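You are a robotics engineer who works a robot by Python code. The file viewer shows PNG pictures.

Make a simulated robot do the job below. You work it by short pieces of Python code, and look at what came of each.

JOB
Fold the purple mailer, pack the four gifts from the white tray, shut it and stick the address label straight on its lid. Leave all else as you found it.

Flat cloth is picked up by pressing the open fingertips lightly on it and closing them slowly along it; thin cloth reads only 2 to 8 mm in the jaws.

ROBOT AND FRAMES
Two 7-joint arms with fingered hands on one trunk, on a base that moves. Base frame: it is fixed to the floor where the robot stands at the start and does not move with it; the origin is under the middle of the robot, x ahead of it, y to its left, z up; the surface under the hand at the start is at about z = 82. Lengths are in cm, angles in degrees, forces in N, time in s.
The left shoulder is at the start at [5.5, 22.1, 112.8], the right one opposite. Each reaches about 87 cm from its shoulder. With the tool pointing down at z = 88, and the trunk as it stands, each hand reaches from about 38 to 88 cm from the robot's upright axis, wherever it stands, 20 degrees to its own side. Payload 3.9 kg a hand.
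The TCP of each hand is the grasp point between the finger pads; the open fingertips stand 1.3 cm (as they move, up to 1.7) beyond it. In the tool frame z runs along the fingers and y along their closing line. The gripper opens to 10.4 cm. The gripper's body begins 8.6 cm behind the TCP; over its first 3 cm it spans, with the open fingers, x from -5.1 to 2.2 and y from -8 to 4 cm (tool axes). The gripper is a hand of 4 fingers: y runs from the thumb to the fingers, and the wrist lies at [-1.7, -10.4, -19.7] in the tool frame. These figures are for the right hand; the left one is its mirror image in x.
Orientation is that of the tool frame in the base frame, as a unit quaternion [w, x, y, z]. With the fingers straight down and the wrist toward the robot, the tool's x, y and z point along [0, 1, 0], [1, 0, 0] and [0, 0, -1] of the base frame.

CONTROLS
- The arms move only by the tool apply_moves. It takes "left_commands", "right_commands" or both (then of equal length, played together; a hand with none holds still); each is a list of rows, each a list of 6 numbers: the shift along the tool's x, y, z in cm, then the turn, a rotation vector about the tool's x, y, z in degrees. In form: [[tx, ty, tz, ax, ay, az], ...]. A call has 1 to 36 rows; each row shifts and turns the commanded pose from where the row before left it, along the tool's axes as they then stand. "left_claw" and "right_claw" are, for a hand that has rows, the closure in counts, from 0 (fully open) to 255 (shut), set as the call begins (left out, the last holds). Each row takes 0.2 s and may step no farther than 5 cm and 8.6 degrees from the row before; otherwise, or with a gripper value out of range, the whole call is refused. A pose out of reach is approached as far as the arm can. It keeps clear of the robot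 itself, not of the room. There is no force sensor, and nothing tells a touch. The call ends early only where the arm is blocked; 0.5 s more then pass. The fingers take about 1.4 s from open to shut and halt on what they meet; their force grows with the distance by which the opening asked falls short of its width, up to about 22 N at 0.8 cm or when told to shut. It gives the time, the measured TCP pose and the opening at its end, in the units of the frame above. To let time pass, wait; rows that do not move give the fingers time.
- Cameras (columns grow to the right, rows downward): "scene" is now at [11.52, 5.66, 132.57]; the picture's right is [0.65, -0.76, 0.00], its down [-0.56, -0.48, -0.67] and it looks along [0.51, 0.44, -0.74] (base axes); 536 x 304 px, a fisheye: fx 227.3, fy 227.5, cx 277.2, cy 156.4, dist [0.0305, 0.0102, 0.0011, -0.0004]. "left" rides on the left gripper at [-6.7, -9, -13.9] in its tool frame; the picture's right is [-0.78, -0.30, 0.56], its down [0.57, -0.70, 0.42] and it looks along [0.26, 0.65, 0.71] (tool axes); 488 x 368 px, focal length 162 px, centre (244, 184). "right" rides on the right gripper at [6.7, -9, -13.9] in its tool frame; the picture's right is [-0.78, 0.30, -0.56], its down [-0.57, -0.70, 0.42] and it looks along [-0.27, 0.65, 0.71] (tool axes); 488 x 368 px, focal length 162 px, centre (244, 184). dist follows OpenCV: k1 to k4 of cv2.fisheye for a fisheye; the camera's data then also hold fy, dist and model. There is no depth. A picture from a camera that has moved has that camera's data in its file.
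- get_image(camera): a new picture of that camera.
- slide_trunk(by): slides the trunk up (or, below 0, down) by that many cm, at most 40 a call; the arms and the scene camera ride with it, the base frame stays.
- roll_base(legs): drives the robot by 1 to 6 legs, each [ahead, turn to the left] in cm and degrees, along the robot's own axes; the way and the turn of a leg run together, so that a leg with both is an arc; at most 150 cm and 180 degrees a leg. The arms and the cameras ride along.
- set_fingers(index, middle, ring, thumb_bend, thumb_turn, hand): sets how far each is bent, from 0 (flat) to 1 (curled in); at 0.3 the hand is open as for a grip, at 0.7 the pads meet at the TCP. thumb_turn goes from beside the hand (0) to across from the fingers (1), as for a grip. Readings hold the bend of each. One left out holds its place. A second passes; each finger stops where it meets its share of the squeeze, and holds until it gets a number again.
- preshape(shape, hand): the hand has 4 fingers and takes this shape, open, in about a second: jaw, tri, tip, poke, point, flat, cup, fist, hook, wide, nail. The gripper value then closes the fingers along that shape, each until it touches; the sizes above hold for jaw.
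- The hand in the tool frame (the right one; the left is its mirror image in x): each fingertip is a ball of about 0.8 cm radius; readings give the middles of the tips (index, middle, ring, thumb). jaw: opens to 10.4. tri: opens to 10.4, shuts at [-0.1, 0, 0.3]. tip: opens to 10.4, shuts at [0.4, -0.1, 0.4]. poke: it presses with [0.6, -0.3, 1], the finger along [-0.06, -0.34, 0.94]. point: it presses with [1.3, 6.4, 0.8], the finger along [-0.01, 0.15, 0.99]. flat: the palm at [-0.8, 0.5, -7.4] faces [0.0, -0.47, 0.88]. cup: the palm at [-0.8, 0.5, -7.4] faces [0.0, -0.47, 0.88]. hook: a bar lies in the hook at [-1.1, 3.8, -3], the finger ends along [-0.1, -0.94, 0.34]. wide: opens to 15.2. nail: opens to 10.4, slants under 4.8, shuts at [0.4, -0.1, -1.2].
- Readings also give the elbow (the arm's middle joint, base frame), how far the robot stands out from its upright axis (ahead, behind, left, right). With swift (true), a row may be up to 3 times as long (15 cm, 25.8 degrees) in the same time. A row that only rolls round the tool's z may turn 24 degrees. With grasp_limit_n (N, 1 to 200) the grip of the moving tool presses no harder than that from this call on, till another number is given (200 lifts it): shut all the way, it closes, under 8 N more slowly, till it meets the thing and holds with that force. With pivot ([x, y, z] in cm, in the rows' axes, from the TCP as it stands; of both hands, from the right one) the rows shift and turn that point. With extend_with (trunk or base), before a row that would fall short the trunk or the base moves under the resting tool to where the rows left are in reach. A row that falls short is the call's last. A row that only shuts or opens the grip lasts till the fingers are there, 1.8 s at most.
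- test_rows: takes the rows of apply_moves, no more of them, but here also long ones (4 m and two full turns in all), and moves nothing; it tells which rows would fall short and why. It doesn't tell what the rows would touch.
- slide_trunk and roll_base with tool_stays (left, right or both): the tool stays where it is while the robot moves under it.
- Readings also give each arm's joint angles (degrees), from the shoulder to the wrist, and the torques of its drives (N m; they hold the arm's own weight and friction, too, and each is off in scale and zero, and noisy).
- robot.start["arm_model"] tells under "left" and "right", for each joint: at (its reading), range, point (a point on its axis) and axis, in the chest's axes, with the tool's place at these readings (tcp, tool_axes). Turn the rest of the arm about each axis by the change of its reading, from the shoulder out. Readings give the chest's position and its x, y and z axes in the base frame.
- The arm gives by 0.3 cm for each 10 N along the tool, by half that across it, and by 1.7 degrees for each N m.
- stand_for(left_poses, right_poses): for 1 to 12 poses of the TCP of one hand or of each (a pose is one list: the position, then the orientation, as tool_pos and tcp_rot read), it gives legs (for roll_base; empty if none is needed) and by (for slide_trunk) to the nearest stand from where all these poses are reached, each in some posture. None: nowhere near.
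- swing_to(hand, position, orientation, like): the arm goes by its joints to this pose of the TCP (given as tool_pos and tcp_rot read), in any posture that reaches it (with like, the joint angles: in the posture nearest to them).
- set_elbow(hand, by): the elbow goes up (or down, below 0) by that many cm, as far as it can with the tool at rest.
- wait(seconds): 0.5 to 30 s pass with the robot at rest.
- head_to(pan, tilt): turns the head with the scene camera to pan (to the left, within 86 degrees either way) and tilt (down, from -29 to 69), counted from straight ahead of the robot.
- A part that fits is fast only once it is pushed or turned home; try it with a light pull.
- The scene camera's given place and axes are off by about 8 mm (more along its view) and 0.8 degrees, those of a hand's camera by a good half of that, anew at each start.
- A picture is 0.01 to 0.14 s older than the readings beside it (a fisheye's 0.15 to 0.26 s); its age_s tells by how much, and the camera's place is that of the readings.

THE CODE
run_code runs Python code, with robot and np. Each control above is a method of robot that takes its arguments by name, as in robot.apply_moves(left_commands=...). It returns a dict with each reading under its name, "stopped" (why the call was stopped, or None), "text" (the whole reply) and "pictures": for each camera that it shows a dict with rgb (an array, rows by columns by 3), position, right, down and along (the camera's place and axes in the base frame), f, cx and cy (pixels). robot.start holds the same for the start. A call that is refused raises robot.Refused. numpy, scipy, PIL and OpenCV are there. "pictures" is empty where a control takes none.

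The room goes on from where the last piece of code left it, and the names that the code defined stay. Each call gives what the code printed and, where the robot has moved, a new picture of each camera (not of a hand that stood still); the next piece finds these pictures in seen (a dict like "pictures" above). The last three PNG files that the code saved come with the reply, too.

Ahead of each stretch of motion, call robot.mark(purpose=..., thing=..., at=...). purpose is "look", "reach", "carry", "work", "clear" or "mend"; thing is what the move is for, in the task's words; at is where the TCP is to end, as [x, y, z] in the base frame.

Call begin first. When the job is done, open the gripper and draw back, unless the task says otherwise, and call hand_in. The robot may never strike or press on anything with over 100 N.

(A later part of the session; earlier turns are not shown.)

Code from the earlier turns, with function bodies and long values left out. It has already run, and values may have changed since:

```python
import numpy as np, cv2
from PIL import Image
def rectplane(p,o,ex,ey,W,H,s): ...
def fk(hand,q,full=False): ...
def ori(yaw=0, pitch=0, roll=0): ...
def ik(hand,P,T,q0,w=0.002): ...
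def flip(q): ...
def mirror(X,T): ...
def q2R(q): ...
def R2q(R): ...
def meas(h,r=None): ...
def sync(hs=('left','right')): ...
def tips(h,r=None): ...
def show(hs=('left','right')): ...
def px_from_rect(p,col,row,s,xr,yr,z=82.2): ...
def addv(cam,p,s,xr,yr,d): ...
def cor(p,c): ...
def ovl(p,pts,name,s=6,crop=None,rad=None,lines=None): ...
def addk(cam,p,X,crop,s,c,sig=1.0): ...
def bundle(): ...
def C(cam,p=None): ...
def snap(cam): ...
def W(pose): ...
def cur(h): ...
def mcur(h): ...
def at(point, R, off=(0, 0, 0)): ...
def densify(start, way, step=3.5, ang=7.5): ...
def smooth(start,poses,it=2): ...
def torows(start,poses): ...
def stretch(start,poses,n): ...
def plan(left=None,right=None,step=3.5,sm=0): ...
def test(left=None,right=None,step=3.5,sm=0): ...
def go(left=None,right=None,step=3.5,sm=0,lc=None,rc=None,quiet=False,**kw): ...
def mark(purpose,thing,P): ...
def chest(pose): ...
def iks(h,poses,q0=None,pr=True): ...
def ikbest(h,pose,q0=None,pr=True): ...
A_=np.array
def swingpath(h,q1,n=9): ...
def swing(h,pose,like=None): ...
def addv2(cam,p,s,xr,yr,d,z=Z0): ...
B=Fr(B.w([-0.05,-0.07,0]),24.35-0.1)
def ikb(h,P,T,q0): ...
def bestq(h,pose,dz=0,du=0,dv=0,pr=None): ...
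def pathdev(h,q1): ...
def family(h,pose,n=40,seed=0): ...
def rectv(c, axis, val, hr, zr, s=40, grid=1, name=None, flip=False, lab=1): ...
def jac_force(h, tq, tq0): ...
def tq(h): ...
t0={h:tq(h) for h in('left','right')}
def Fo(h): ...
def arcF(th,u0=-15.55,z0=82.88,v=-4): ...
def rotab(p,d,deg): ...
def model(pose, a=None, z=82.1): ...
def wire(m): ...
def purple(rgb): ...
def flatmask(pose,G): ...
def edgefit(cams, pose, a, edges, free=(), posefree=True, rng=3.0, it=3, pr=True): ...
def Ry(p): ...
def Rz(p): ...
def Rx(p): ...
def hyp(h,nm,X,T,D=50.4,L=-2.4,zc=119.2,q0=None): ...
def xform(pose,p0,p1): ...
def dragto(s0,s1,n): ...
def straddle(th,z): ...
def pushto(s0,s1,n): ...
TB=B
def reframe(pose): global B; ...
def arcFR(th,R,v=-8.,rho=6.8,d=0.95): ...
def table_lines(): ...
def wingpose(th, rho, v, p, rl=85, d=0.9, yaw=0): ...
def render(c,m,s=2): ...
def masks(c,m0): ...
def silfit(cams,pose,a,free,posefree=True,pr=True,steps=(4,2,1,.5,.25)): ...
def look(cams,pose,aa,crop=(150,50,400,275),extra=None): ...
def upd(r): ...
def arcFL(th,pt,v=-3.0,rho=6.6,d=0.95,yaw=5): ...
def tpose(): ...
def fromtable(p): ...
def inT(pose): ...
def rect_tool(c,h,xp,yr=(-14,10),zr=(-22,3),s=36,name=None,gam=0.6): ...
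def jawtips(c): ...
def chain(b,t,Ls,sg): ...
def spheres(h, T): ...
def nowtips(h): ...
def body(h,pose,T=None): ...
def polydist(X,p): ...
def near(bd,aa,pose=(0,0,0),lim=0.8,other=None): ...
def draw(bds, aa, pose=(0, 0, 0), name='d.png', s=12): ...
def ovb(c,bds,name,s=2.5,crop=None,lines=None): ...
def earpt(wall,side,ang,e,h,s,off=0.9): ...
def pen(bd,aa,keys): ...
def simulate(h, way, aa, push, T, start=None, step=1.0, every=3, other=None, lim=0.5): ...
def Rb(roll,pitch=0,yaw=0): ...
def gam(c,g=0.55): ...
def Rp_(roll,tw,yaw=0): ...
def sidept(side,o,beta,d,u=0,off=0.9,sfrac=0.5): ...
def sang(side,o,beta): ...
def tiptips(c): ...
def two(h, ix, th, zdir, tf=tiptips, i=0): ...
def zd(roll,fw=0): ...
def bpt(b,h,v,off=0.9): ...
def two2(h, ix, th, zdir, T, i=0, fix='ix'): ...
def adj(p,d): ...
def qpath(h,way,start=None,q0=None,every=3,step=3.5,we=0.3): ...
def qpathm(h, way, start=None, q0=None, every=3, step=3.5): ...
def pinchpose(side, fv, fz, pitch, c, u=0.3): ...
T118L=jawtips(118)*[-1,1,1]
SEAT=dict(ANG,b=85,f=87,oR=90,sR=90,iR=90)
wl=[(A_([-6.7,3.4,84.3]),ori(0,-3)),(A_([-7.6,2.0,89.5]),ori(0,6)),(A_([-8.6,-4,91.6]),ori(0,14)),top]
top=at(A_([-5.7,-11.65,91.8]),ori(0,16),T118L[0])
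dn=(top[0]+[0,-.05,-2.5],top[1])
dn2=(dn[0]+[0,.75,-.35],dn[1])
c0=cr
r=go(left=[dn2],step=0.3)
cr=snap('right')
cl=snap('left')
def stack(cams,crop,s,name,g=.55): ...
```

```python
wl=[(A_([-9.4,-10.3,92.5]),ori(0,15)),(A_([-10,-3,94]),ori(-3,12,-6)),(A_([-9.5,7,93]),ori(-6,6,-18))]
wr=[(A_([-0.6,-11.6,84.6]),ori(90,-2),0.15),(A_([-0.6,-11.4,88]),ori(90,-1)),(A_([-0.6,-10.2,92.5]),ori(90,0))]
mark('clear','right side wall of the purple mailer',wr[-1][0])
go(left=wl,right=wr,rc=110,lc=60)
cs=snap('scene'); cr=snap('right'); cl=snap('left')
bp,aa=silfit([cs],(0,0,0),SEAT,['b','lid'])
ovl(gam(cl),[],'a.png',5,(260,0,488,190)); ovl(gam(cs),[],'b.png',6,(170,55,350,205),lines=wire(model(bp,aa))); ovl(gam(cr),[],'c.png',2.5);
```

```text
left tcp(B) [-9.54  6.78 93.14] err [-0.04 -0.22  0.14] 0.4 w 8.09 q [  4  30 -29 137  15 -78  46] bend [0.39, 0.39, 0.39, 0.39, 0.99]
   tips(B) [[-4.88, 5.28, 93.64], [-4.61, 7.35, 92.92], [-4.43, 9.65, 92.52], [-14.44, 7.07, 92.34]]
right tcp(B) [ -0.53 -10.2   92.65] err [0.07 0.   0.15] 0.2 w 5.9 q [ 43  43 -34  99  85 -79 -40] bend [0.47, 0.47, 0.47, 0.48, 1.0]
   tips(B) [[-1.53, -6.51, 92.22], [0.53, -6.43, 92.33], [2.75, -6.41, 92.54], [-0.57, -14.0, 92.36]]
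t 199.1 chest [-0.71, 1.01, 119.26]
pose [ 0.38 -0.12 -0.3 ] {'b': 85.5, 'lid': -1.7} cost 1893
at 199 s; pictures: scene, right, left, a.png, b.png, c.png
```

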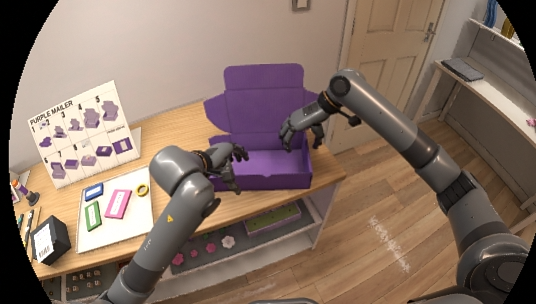

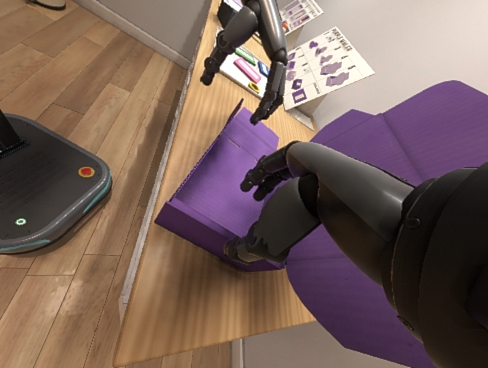

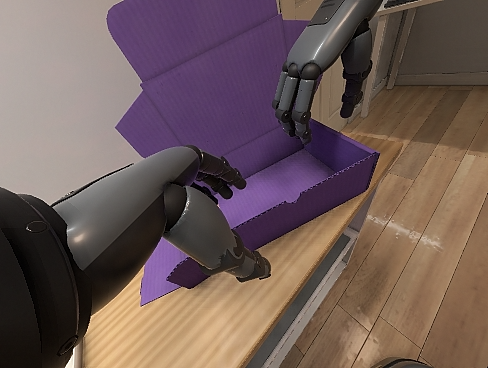

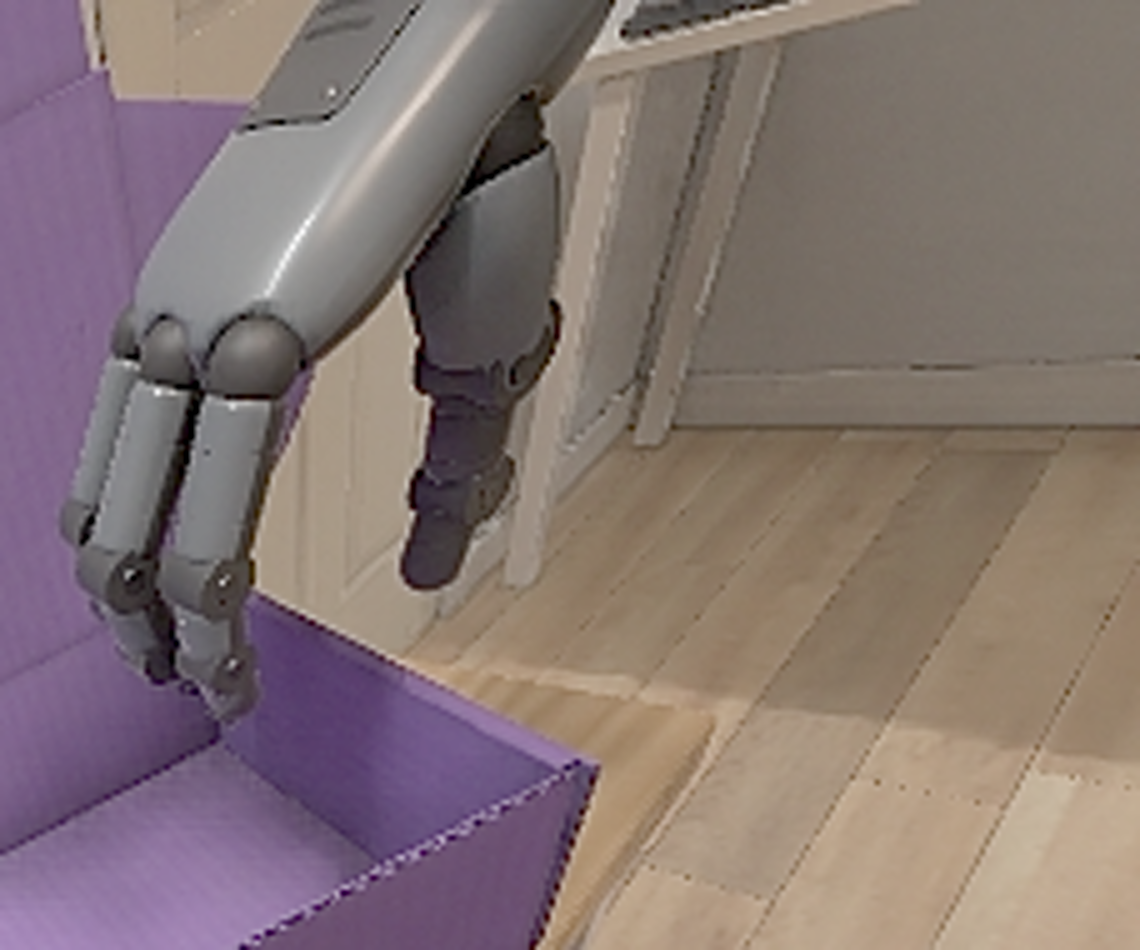

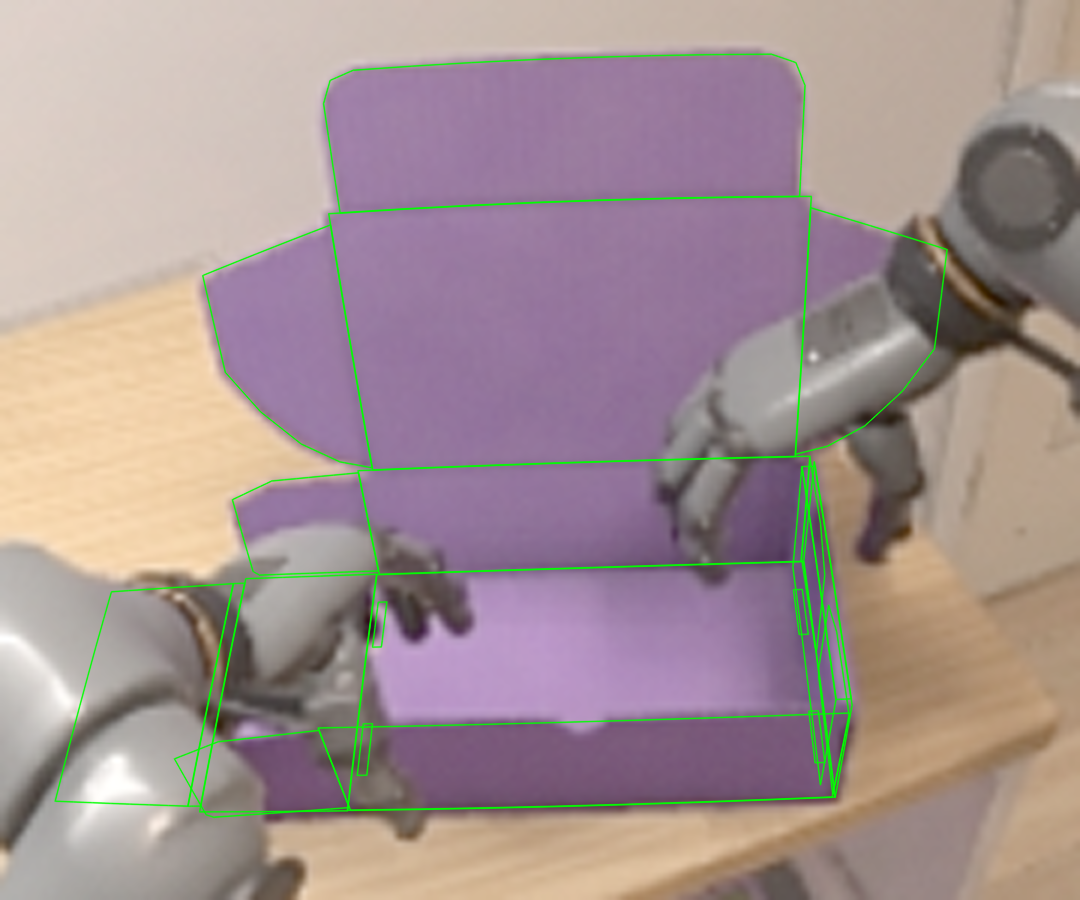

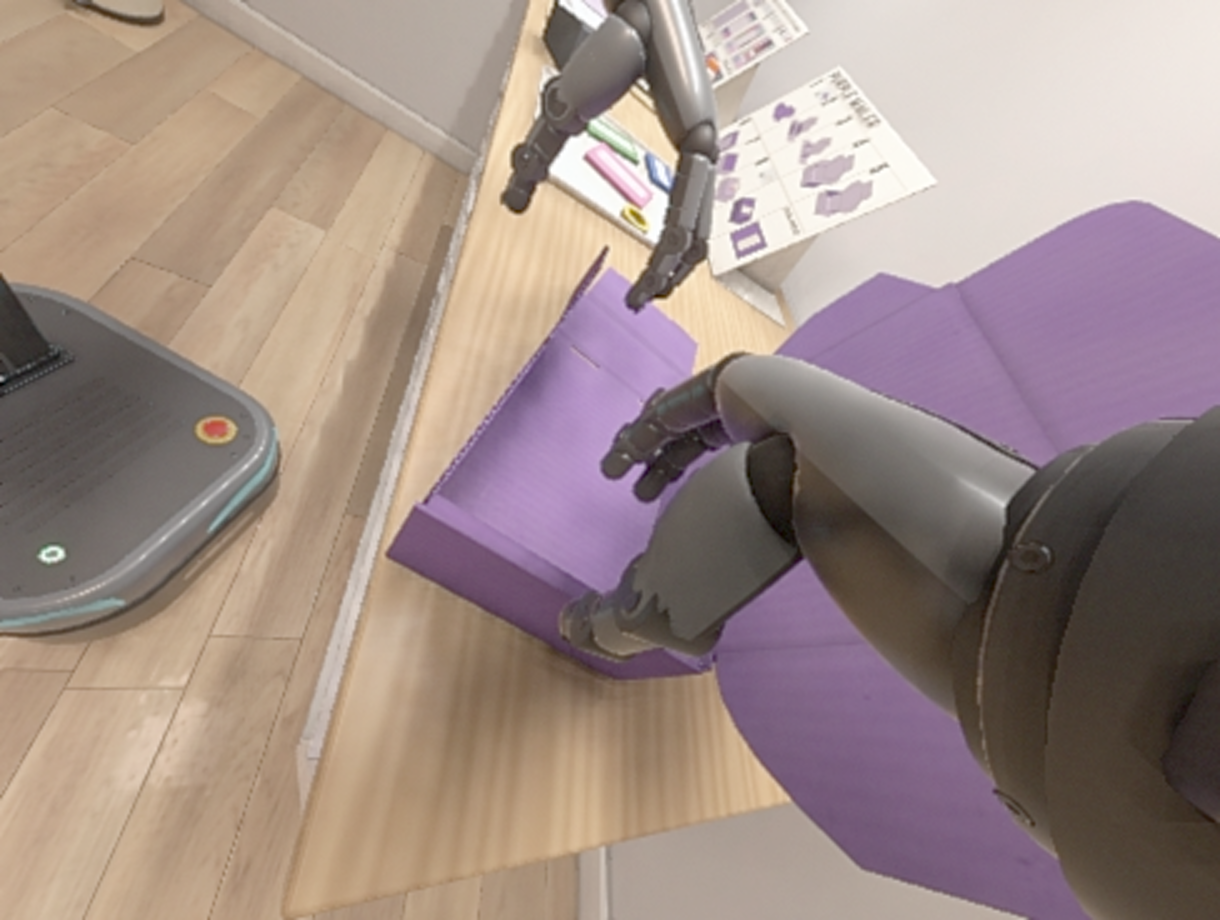

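```python
reframe((0.25,-0.15,-0.3)); SEAT=dict(b=85.5,lid=-1.5,f=89,efR=90,ebR=90,oR=90,sR=90,iR=90,efL=-7)
Mv=np.diag([1,-1,1.]); Mx=np.diag([-1,1,1.])
def mir(p): return (Mv@p[0],Mv@p[1]@Mx)+tuple(p[2:])
T110=jawtips(110)
eF=[at(A_([-12,-20.5,89.5]),Rp_(48,0,-5),T110[3])]+[at(earpt('f',-1,89,e,h,s),Rp_(ro,0,-5),T110[3]) for e,h,s,ro in ((-17,4.9,6.0,56),(5,4.7,6.1,58),(30,4.7,6.1,60),(55,4.7,6.0,62),(80,4.7,5.8,64))]
eB=[at(A_([5.5,-19,87.0]),Rp_(70,2,-5),T110[1]),at(A_([8.6,-21.6,86.2]),Rp_(76,6,-5),T110[1]),at(A_([10.2,-20.6,85.8]),Rp_(78,8,-5),T110[1])]
eB+=[at(earpt('b',-1,87,e,h,s),Rp_(ro,tw,yw),T110[1]) for e,h,s,ro,tw,yw in ((-6,3.7,6.0,79,8,-5),(20,3.7,6.0,79,8,-3),(45,3.7,6.0,79,7,0),(70,3.7,5.7,79,5,0),(90,3.7,5.3,79,4,0),(105,3.7,5.0,79,4,0))]
eF=[mir(p) for p in eF]; eB=[mir(p) for p in eB]
holdR=(A_([-0.9,2.0,82.05]),ori(90,0)); bH=body('right',(A_([-0.9,2,83.4]),ori(90,0)),90)
a1=simulate('left',eF,SEAT,{'efL':['efL']},110,other=bH,every=4); print()
a2=simulate('left',eB,dict(SEAT,efL=50,b=87),{'ebL':['ebL'],'efL':['efL']},110,start=eF[-1],other=bH,every=3)
test(left=eF+eB,right=[(A_([-0.8,-3,92]),ori(90,0)),(A_([-0.9,1.5,87]),ori(90,0)),holdR]); qpathm('left',eF+eB);
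X=np.vstack([body('left',p,110)[0] for p in eF+eB]); Tt=TB.l(B.w(X)); print(Tt[Tt[:,1]>24].min(0).round(1),Tt.max(0).round(1))
```

```text
0 [-9.7  8.  92.8] {'efL': -7} {}
4 [-9.3 11.7 91.9] {'efL': -7} {}
8 [-8.9 15.4 91. ] {'efL': -7} {}
12 [-8.4 19.1 90.1] {'efL': -7} {}
16 [-7.7 19.8 88.6] {'efL': -7} {}
20 [-6.1 18.3 87. ] {'efL': -7} {'efL': (0.3, 'th3')}
24 [-2.8 18.5 86.9] {'efL': 22} {'efL': (0.0, 'th3')}
28 [ 0.2 16.8 87. ] {'efL': 55} {'efL': (0.0, 'th3')}
31 [ 1.3 14.5 87. ] {'efL': 80} {'efL': (0.0, 'th3')}

0 [ 1.4 15.3 87.2] {'ebL': 0, 'efL': 73} {'efL': (0.0, 'th3')}
3 [ 1.7 17.8 88. ] {'ebL': 0, 'efL': 73} {}
6 [ 3.1 19.7 88.1] {'ebL': 0, 'efL': 73} {}
9 [ 5.  21.3 87.7] {'ebL': 0, 'efL': 73} {}
12 [ 6.5 19.5 87.4] {'ebL': 0, 'efL': 73} {}
15 [ 5.2 17.8 87.4] {'ebL': 5, 'efL': 73} {'ebL': (0.0, 'ring3')}
18 [ 2.5 17.7 87.5] {'ebL': 29, 'efL': 73} {'ebL': (0.0, 'ix3')}
21 [ 0.4 16.4 87.6] {'ebL': 56, 'efL': 73} {'ebL': (0.0, 'ix3')}
24 [-0.7 14.1 87.5] {'ebL': 84, 'efL': 78} {'efL': (0.1, 'th3'), 'ebL': (0.1, 'ix3')}
27 [-0.6 11.8 87.5] {'ebL': 109, 'efL': 113} {'efL': (0.0, 'th3'), 'ebL': (0.0, 'ix3')}
22 rows: every row is in reach
left fingertips at the last pose, as now bent (base frame): [[60.2, 18.4, 88.3], [60.0, 18.8, 86.1], [59.8, 19.6, 83.9], [50.5, 18.1, 87.9]]
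right fingertips at the last pose, as now bent (base frame): [[54.3, 12.8, 81.9], [56.4, 12.9, 81.9], [58.6, 13.0, 82.2], [55.7, 5.4, 82.0]]
   0 [ -2  31 -21 136  24 -72  43] 0.0
   3 [-10  30   0 129  53 -62  32] 0.0
   6 [ -9  25   3 118  67 -57  24] 0.0
   9 [  3  22   1 103  72 -56  21] 0.0
   12 [  7  22   6  96  80 -58  19] 0.0
   15 [ 17  21   9  78  87 -60  18] 0.0
   18 [  8  20   7  90  88 -63  18] 0.0
   21 [  4  16   3  97  84 -58  18] 0.0
[-11.2  24.1  90. ] [ 13.8  31.5 104.2]
at 199 s; pictures: scene
```

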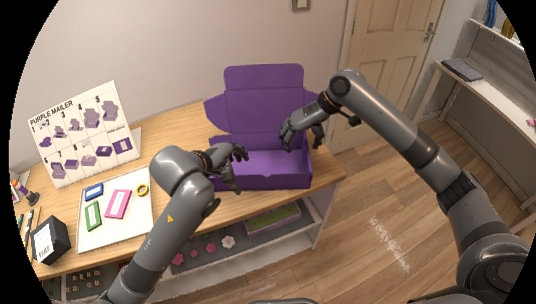

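```python
mark('reach','left front ear and base of the purple mailer',eF[1][0])
go(left=eF[:2],right=[(A_([-0.8,-4,92.3]),ori(90,0)),(A_([-0.9,0.8,88.5]),ori(90,0)),(A_([-0.9,2,84.2]),ori(90,0)),(*holdR,1.1)],lc=110,rc=90)
mark('work','left front ear of the purple mailer',eF[-1][0])
go(left=[adj(p,A_([0,0,-.15])) for p in eF[2:]],step=2.3)
cs=snap('scene'); cr=snap('right'); cl=snap('left')
aa=dict(SEAT,efL=80)
look([gam(cs),gam(cr),gam(cl)],(0,0,0),aa,crop=(160,50,420,260)); show(('right',))
```

```text
left tcp(B) [-6.75 18.04 87.22] err [ 0.1  -0.02  0.16] 0.2 w 5.92 q [ -9  27   1 117  68 -56  25] bend [0.47, 0.47, 0.47, 0.47, 1.0]
   tips(B) [[-3.04, 17.46, 87.85], [-3.2, 18.64, 85.94], [-3.21, 20.12, 84.46], [-10.49, 17.41, 87.03]]
right tcp(B) [-0.83  2.45 83.55] err [0.07 0.45 1.5 ] 0.7 w 6.67 q [ 47  25 -48  84  73 -67 -39] bend [0.45, 0.45, 0.44, 0.44, 0.99]
   tips(B) [[-1.9, 6.53, 83.22], [0.23, 6.5, 83.18], [2.49, 6.58, 83.49], [-0.79, -1.67, 83.2]]
t 201.9 chest [-1.03, 0.94, 119.3]
left tcp(B) [ 1.33 14.46 87.02] err [ 0.01 -0.03  0.19] 0.4 w 5.78 q [  6  22  -2 100  72 -52  22] bend [0.47, 0.47, 0.47, 0.48, 1.0]
   tips(B) [[5.04, 13.98, 87.76], [4.9, 14.89, 85.71], [4.91, 16.16, 84.05], [-2.3, 13.92, 86.87]]
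t 204.7 chest [-1.03, 0.94, 119.3]
right tcp(B) [-0.8   2.42 83.56] err [0.1  0.42 1.51] 1.0 w 6.71 q [ 46  25 -48  85  73 -67 -39] bend [0.44, 0.44, 0.44, 0.44, 0.99]
   tips(B) [[-2.0, 6.56, 83.14], [0.34, 6.66, 83.25], [2.53, 6.55, 83.53], [-0.75, -1.7, 83.2]]
t 204.7 chest [-1.03, 0.94, 119.3]
at 205 s; pictures: scene, right, left, a.png, b.png, c.png
```

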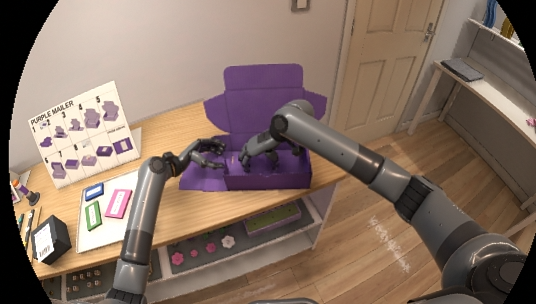

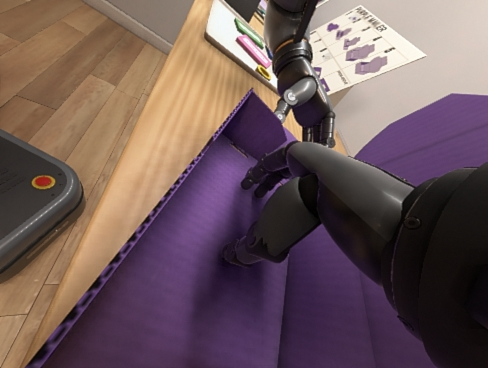

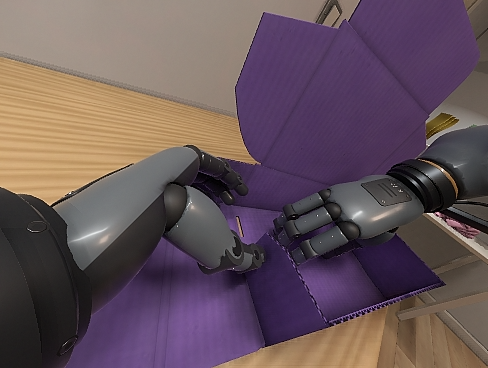

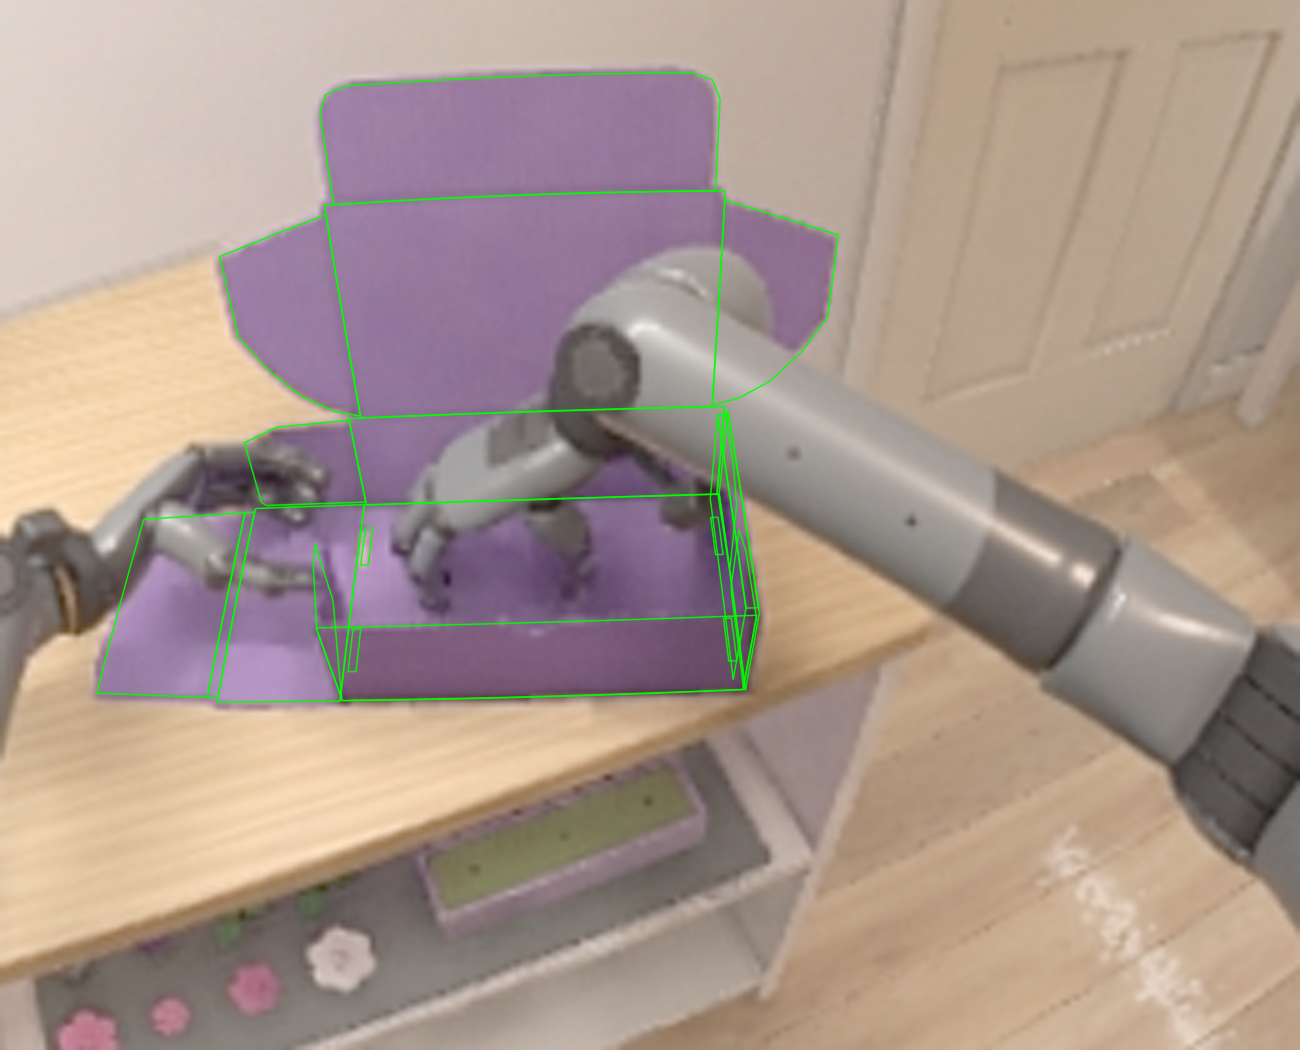

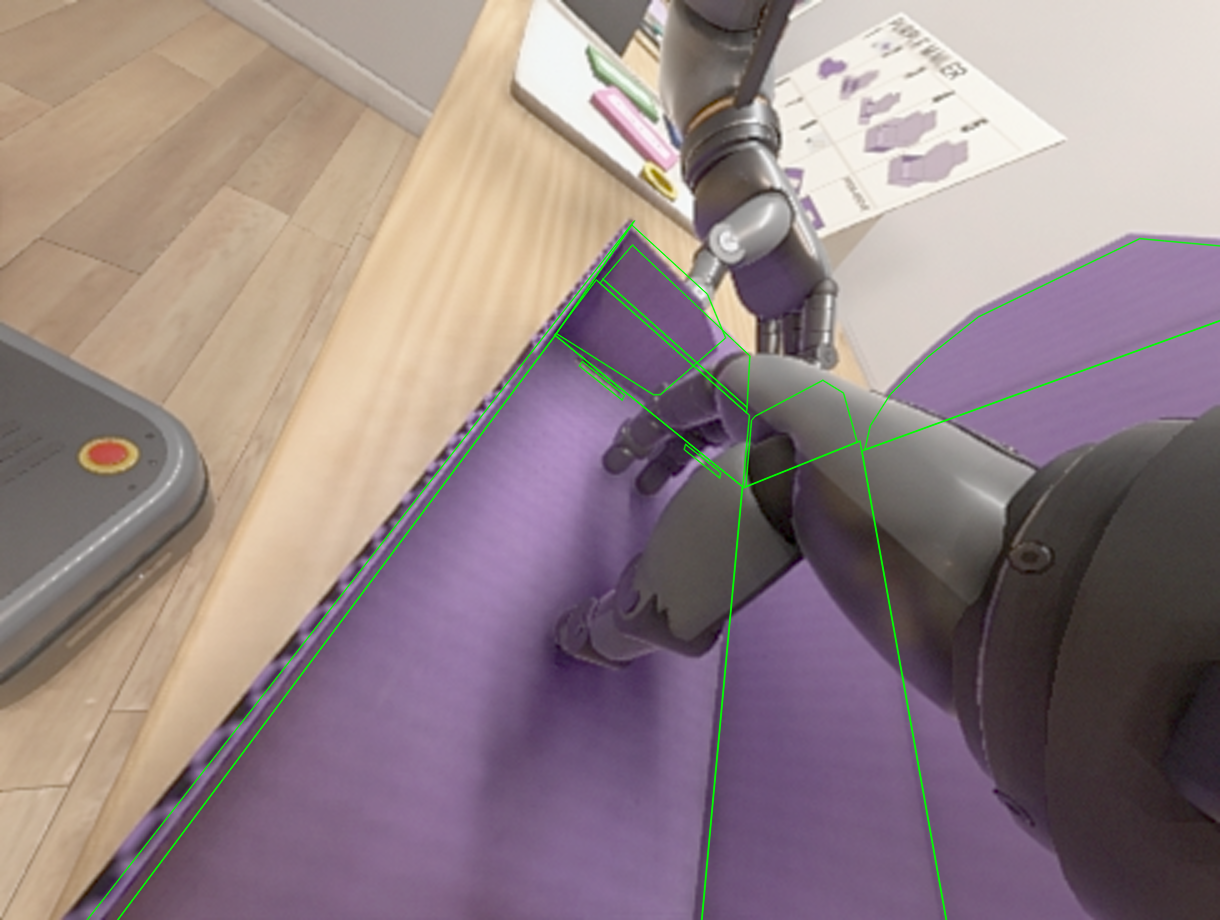

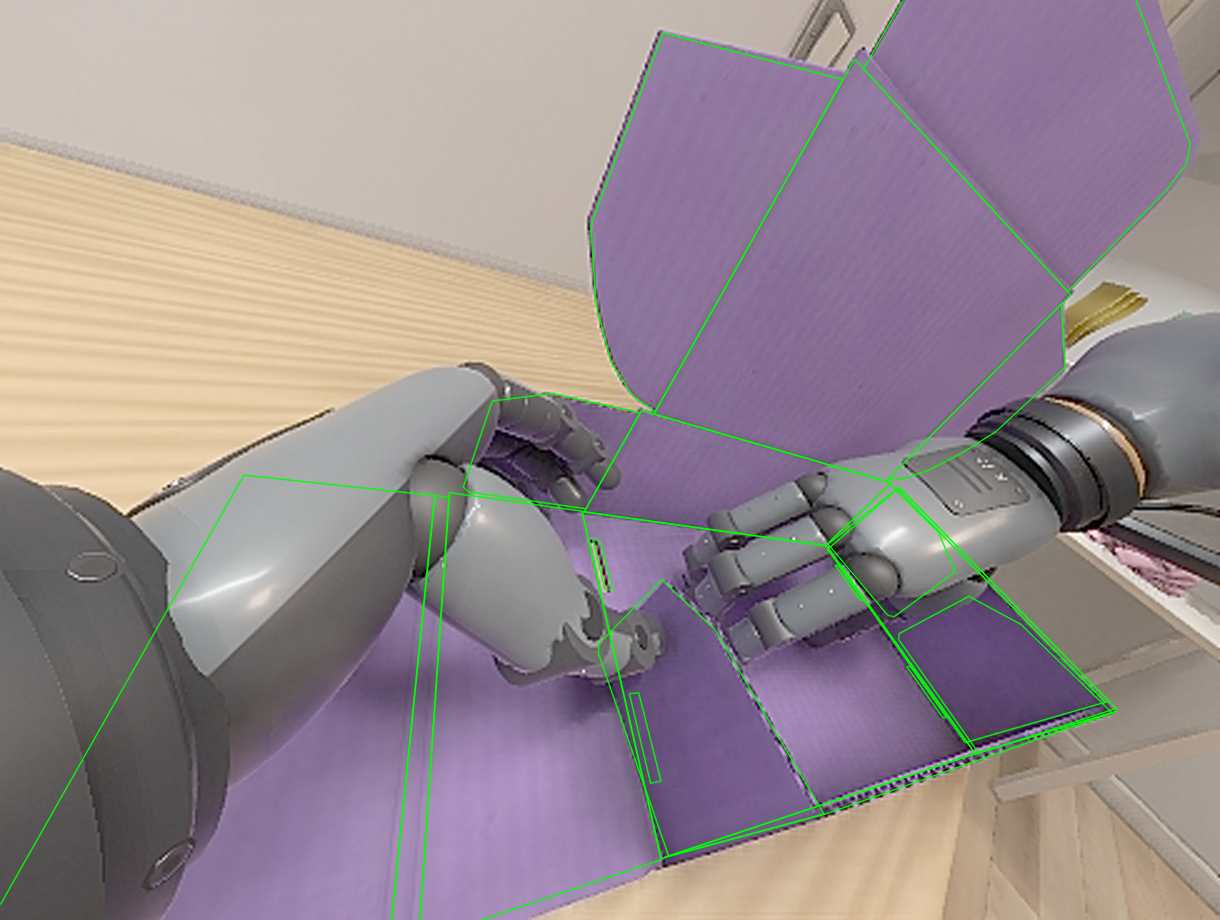

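```python
dzL=A_([0,0,-.15])
e105=mir(at(earpt('f',-1,89,106,4.7,5.6),Rp_(65,0,-5),T110[3]))
go(left=[(*adj(e105,dzL),2.3)]+[adj(p,dzL) for p in eB[:3]],step=3.2)
cs=snap('scene'); cr=snap('right'); cl=snap('left')
aa=dict(SEAT,efL=54)
look([gam(cs),gam(cr),gam(cl)],(0,0,0),aa,crop=(90,70,350,260))
```

```text
left tcp(B) [ 6.69 20.18 87.31] err [ 0.04 -0.17 -0.  ] 0.2 w 5.89 q [ 17  23   6  78  89 -58  18] bend [0.47, 0.47, 0.47, 0.48, 0.99]
   tips(B) [[10.47, 20.02, 87.72], [10.07, 20.37, 85.54], [9.83, 21.16, 83.62], [2.89, 19.38, 87.92]]
t 206.7 chest [-1.02, 0.93, 119.3]
at 207 s; pictures: scene, left, a.png, b.png, c.png
```

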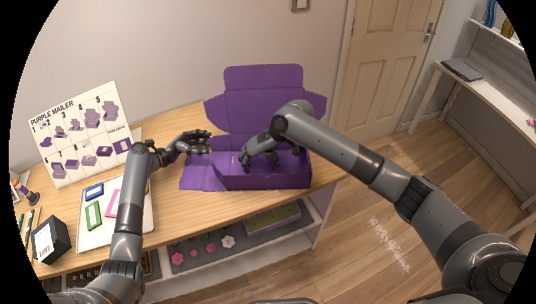

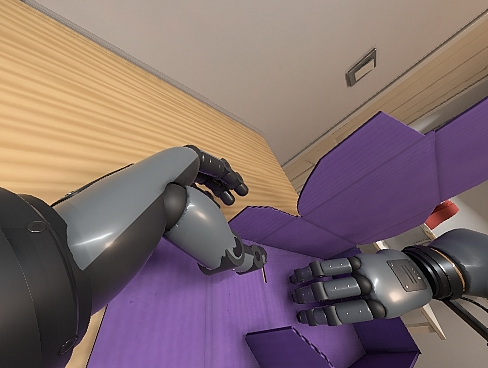

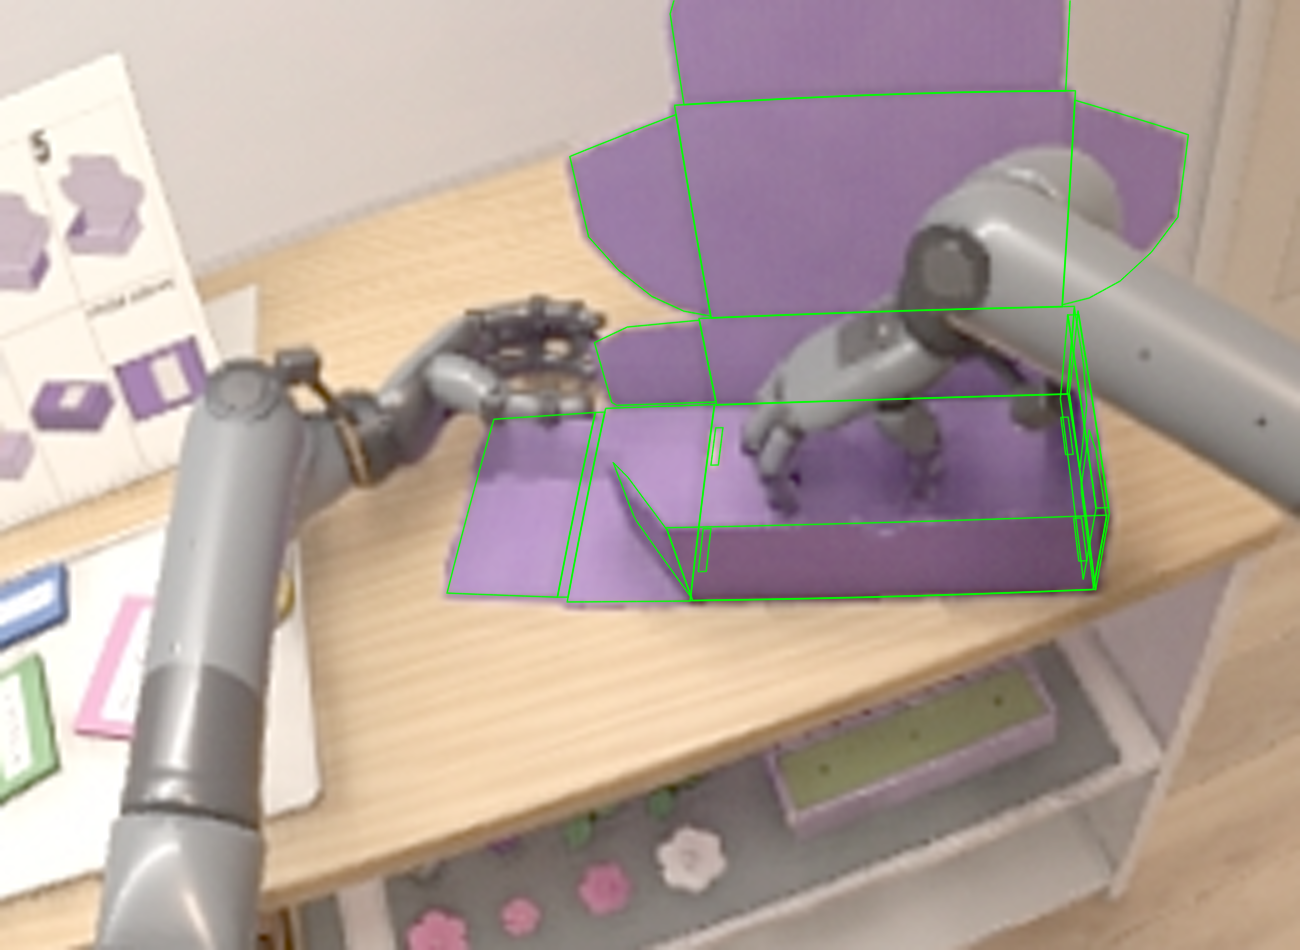

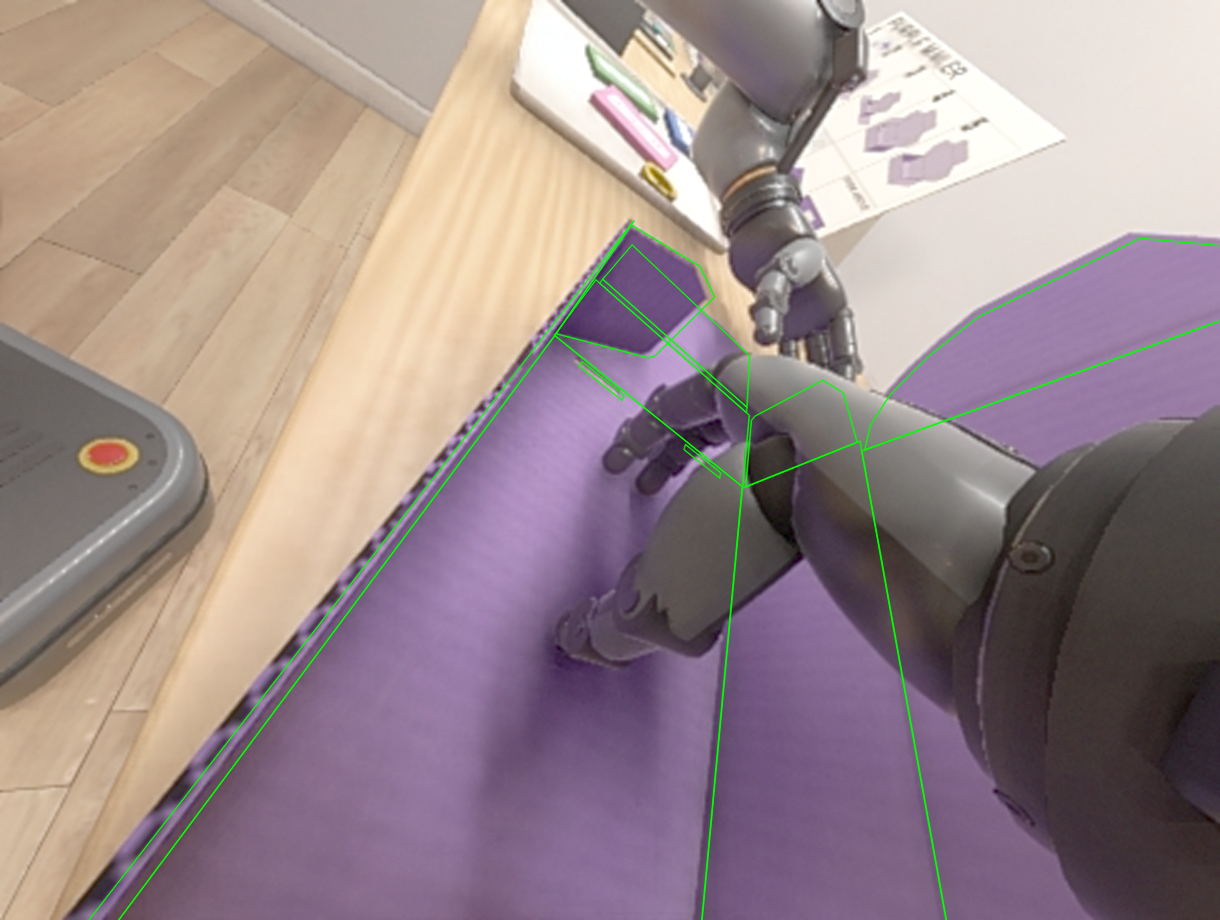

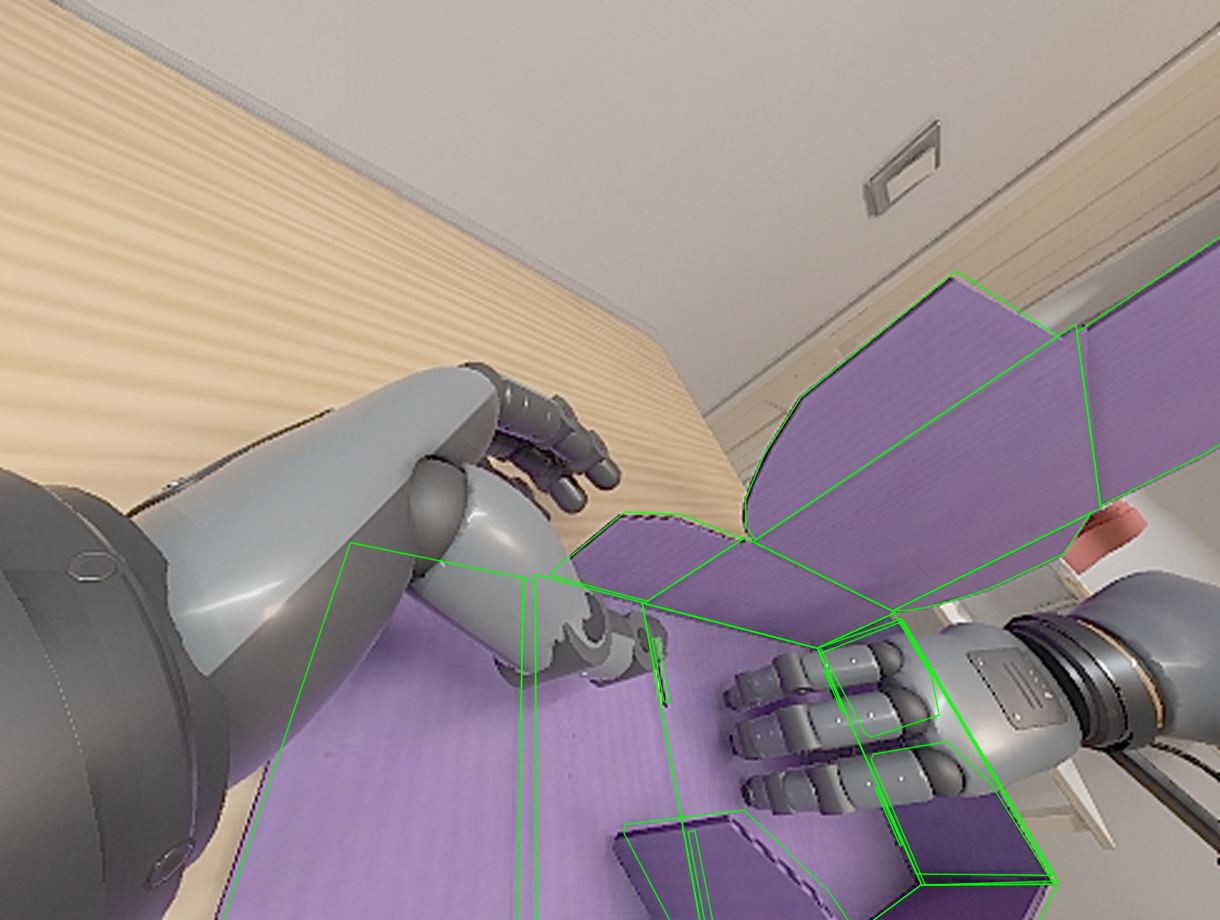

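```python
eB2=[mir(at(earpt('b',-1,87,e,h,s),Rp_(ro,tw,yw),T110[1])) for e,h,s,ro,tw,yw in ((-6,3.7,6.0,79,8,-4),(20,3.7,6.0,79,8,1),(45,3.7,6.0,79,7,5),(70,3.7,5.7,79,5,4),(90,3.7,5.3,79,4,2),(106,3.7,5.0,79,4,2))]
a2=simulate('left',eB2,dict(SEAT,efL=52,b=87),{'ebL':['ebL'],'efL':['efL']},110,other=body('right',mcur('right')),every=2,lim=.8)
mark('work','left back ear of the purple mailer',eB2[-1][0])
go(left=[adj(p,A_([0,0,-.05])) for p in eB2],step=2.2)
cs=snap('scene'); cr=snap('right'); cl=snap('left')
aa=dict(SEAT,efL=105,ebL=108,b=88)
look([gam(cs),gam(cr),gam(cl)],(0,0,0),aa,crop=(90,70,350,260)); show(('right',))
```

```text
0 [ 6.5 19.5 87.3] {'ebL': 0, 'efL': 52} {}
2 [ 6.1 17.8 87.4] {'ebL': 0, 'efL': 52} {'ebL': (0.4, 'ring3')}
4 [ 4.3 18.1 87.5] {'ebL': 12, 'efL': 52} {'ebL': (0.0, 'ring3'), 'oL': (0.8, 'ring3')}
6 [ 2.5 17.9 87.5] {'ebL': 30, 'efL': 52} {'efL': (0.6, 'th3'), 'ebL': (0.1, 'ix3')}
8 [ 0.9 17.4 87.6] {'ebL': 48, 'efL': 52} {'efL': (0.1, 'th3'), 'ebL': (0.1, 'ix3')}
10 [-0.1 16.  87.5] {'ebL': 65, 'efL': 56} {'efL': (0.0, 'th3'), 'ebL': (0.0, 'ix3')}
12 [-0.7 14.6 87.5] {'ebL': 81, 'efL': 68} {'efL': (0.1, 'th3'), 'ebL': (0.1, 'ix3')}
14 [-0.8 13.3 87.5] {'ebL': 94, 'efL': 88} {'efL': (0.0, 'th3'), 'ebL': (0.0, 'ix3')}
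16 [-0.6 11.8 87.5] {'ebL': 110, 'efL': 110} {'efL': (0.0, 'th3'), 'ebL': (0.0, 'ix3')}
left tcp(B) [-0.3  12.72 87.87] err [0.3  0.88 0.45] 0.8 w 5.7 q [  6  19   2  95  88 -58  18] bend [0.53, 0.48, 0.47, 0.44, 0.99]
   tips(B) [[2.73, 12.12, 88.53], [3.18, 12.47, 86.32], [3.17, 13.25, 84.38], [-3.39, 12.33, 88.24]]
t 209.1 chest [-0.84, 1.14, 119.24]
right tcp(B) [-0.84  2.47 83.54] err [0.06 0.47 1.49] 0.5 w 6.24 q [ 47  25 -47  85  73 -67 -39] bend [0.48, 0.48, 0.44, 0.45, 0.98]
   tips(B) [[-1.9, 6.15, 83.17], [0.29, 6.12, 83.23], [2.48, 6.6, 83.46], [-0.98, -1.7, 83.21]]
t 209.1 chest [-0.84, 1.14, 119.24]
at 209 s; pictures: scene, right, left, a.png, b.png, c.png
```

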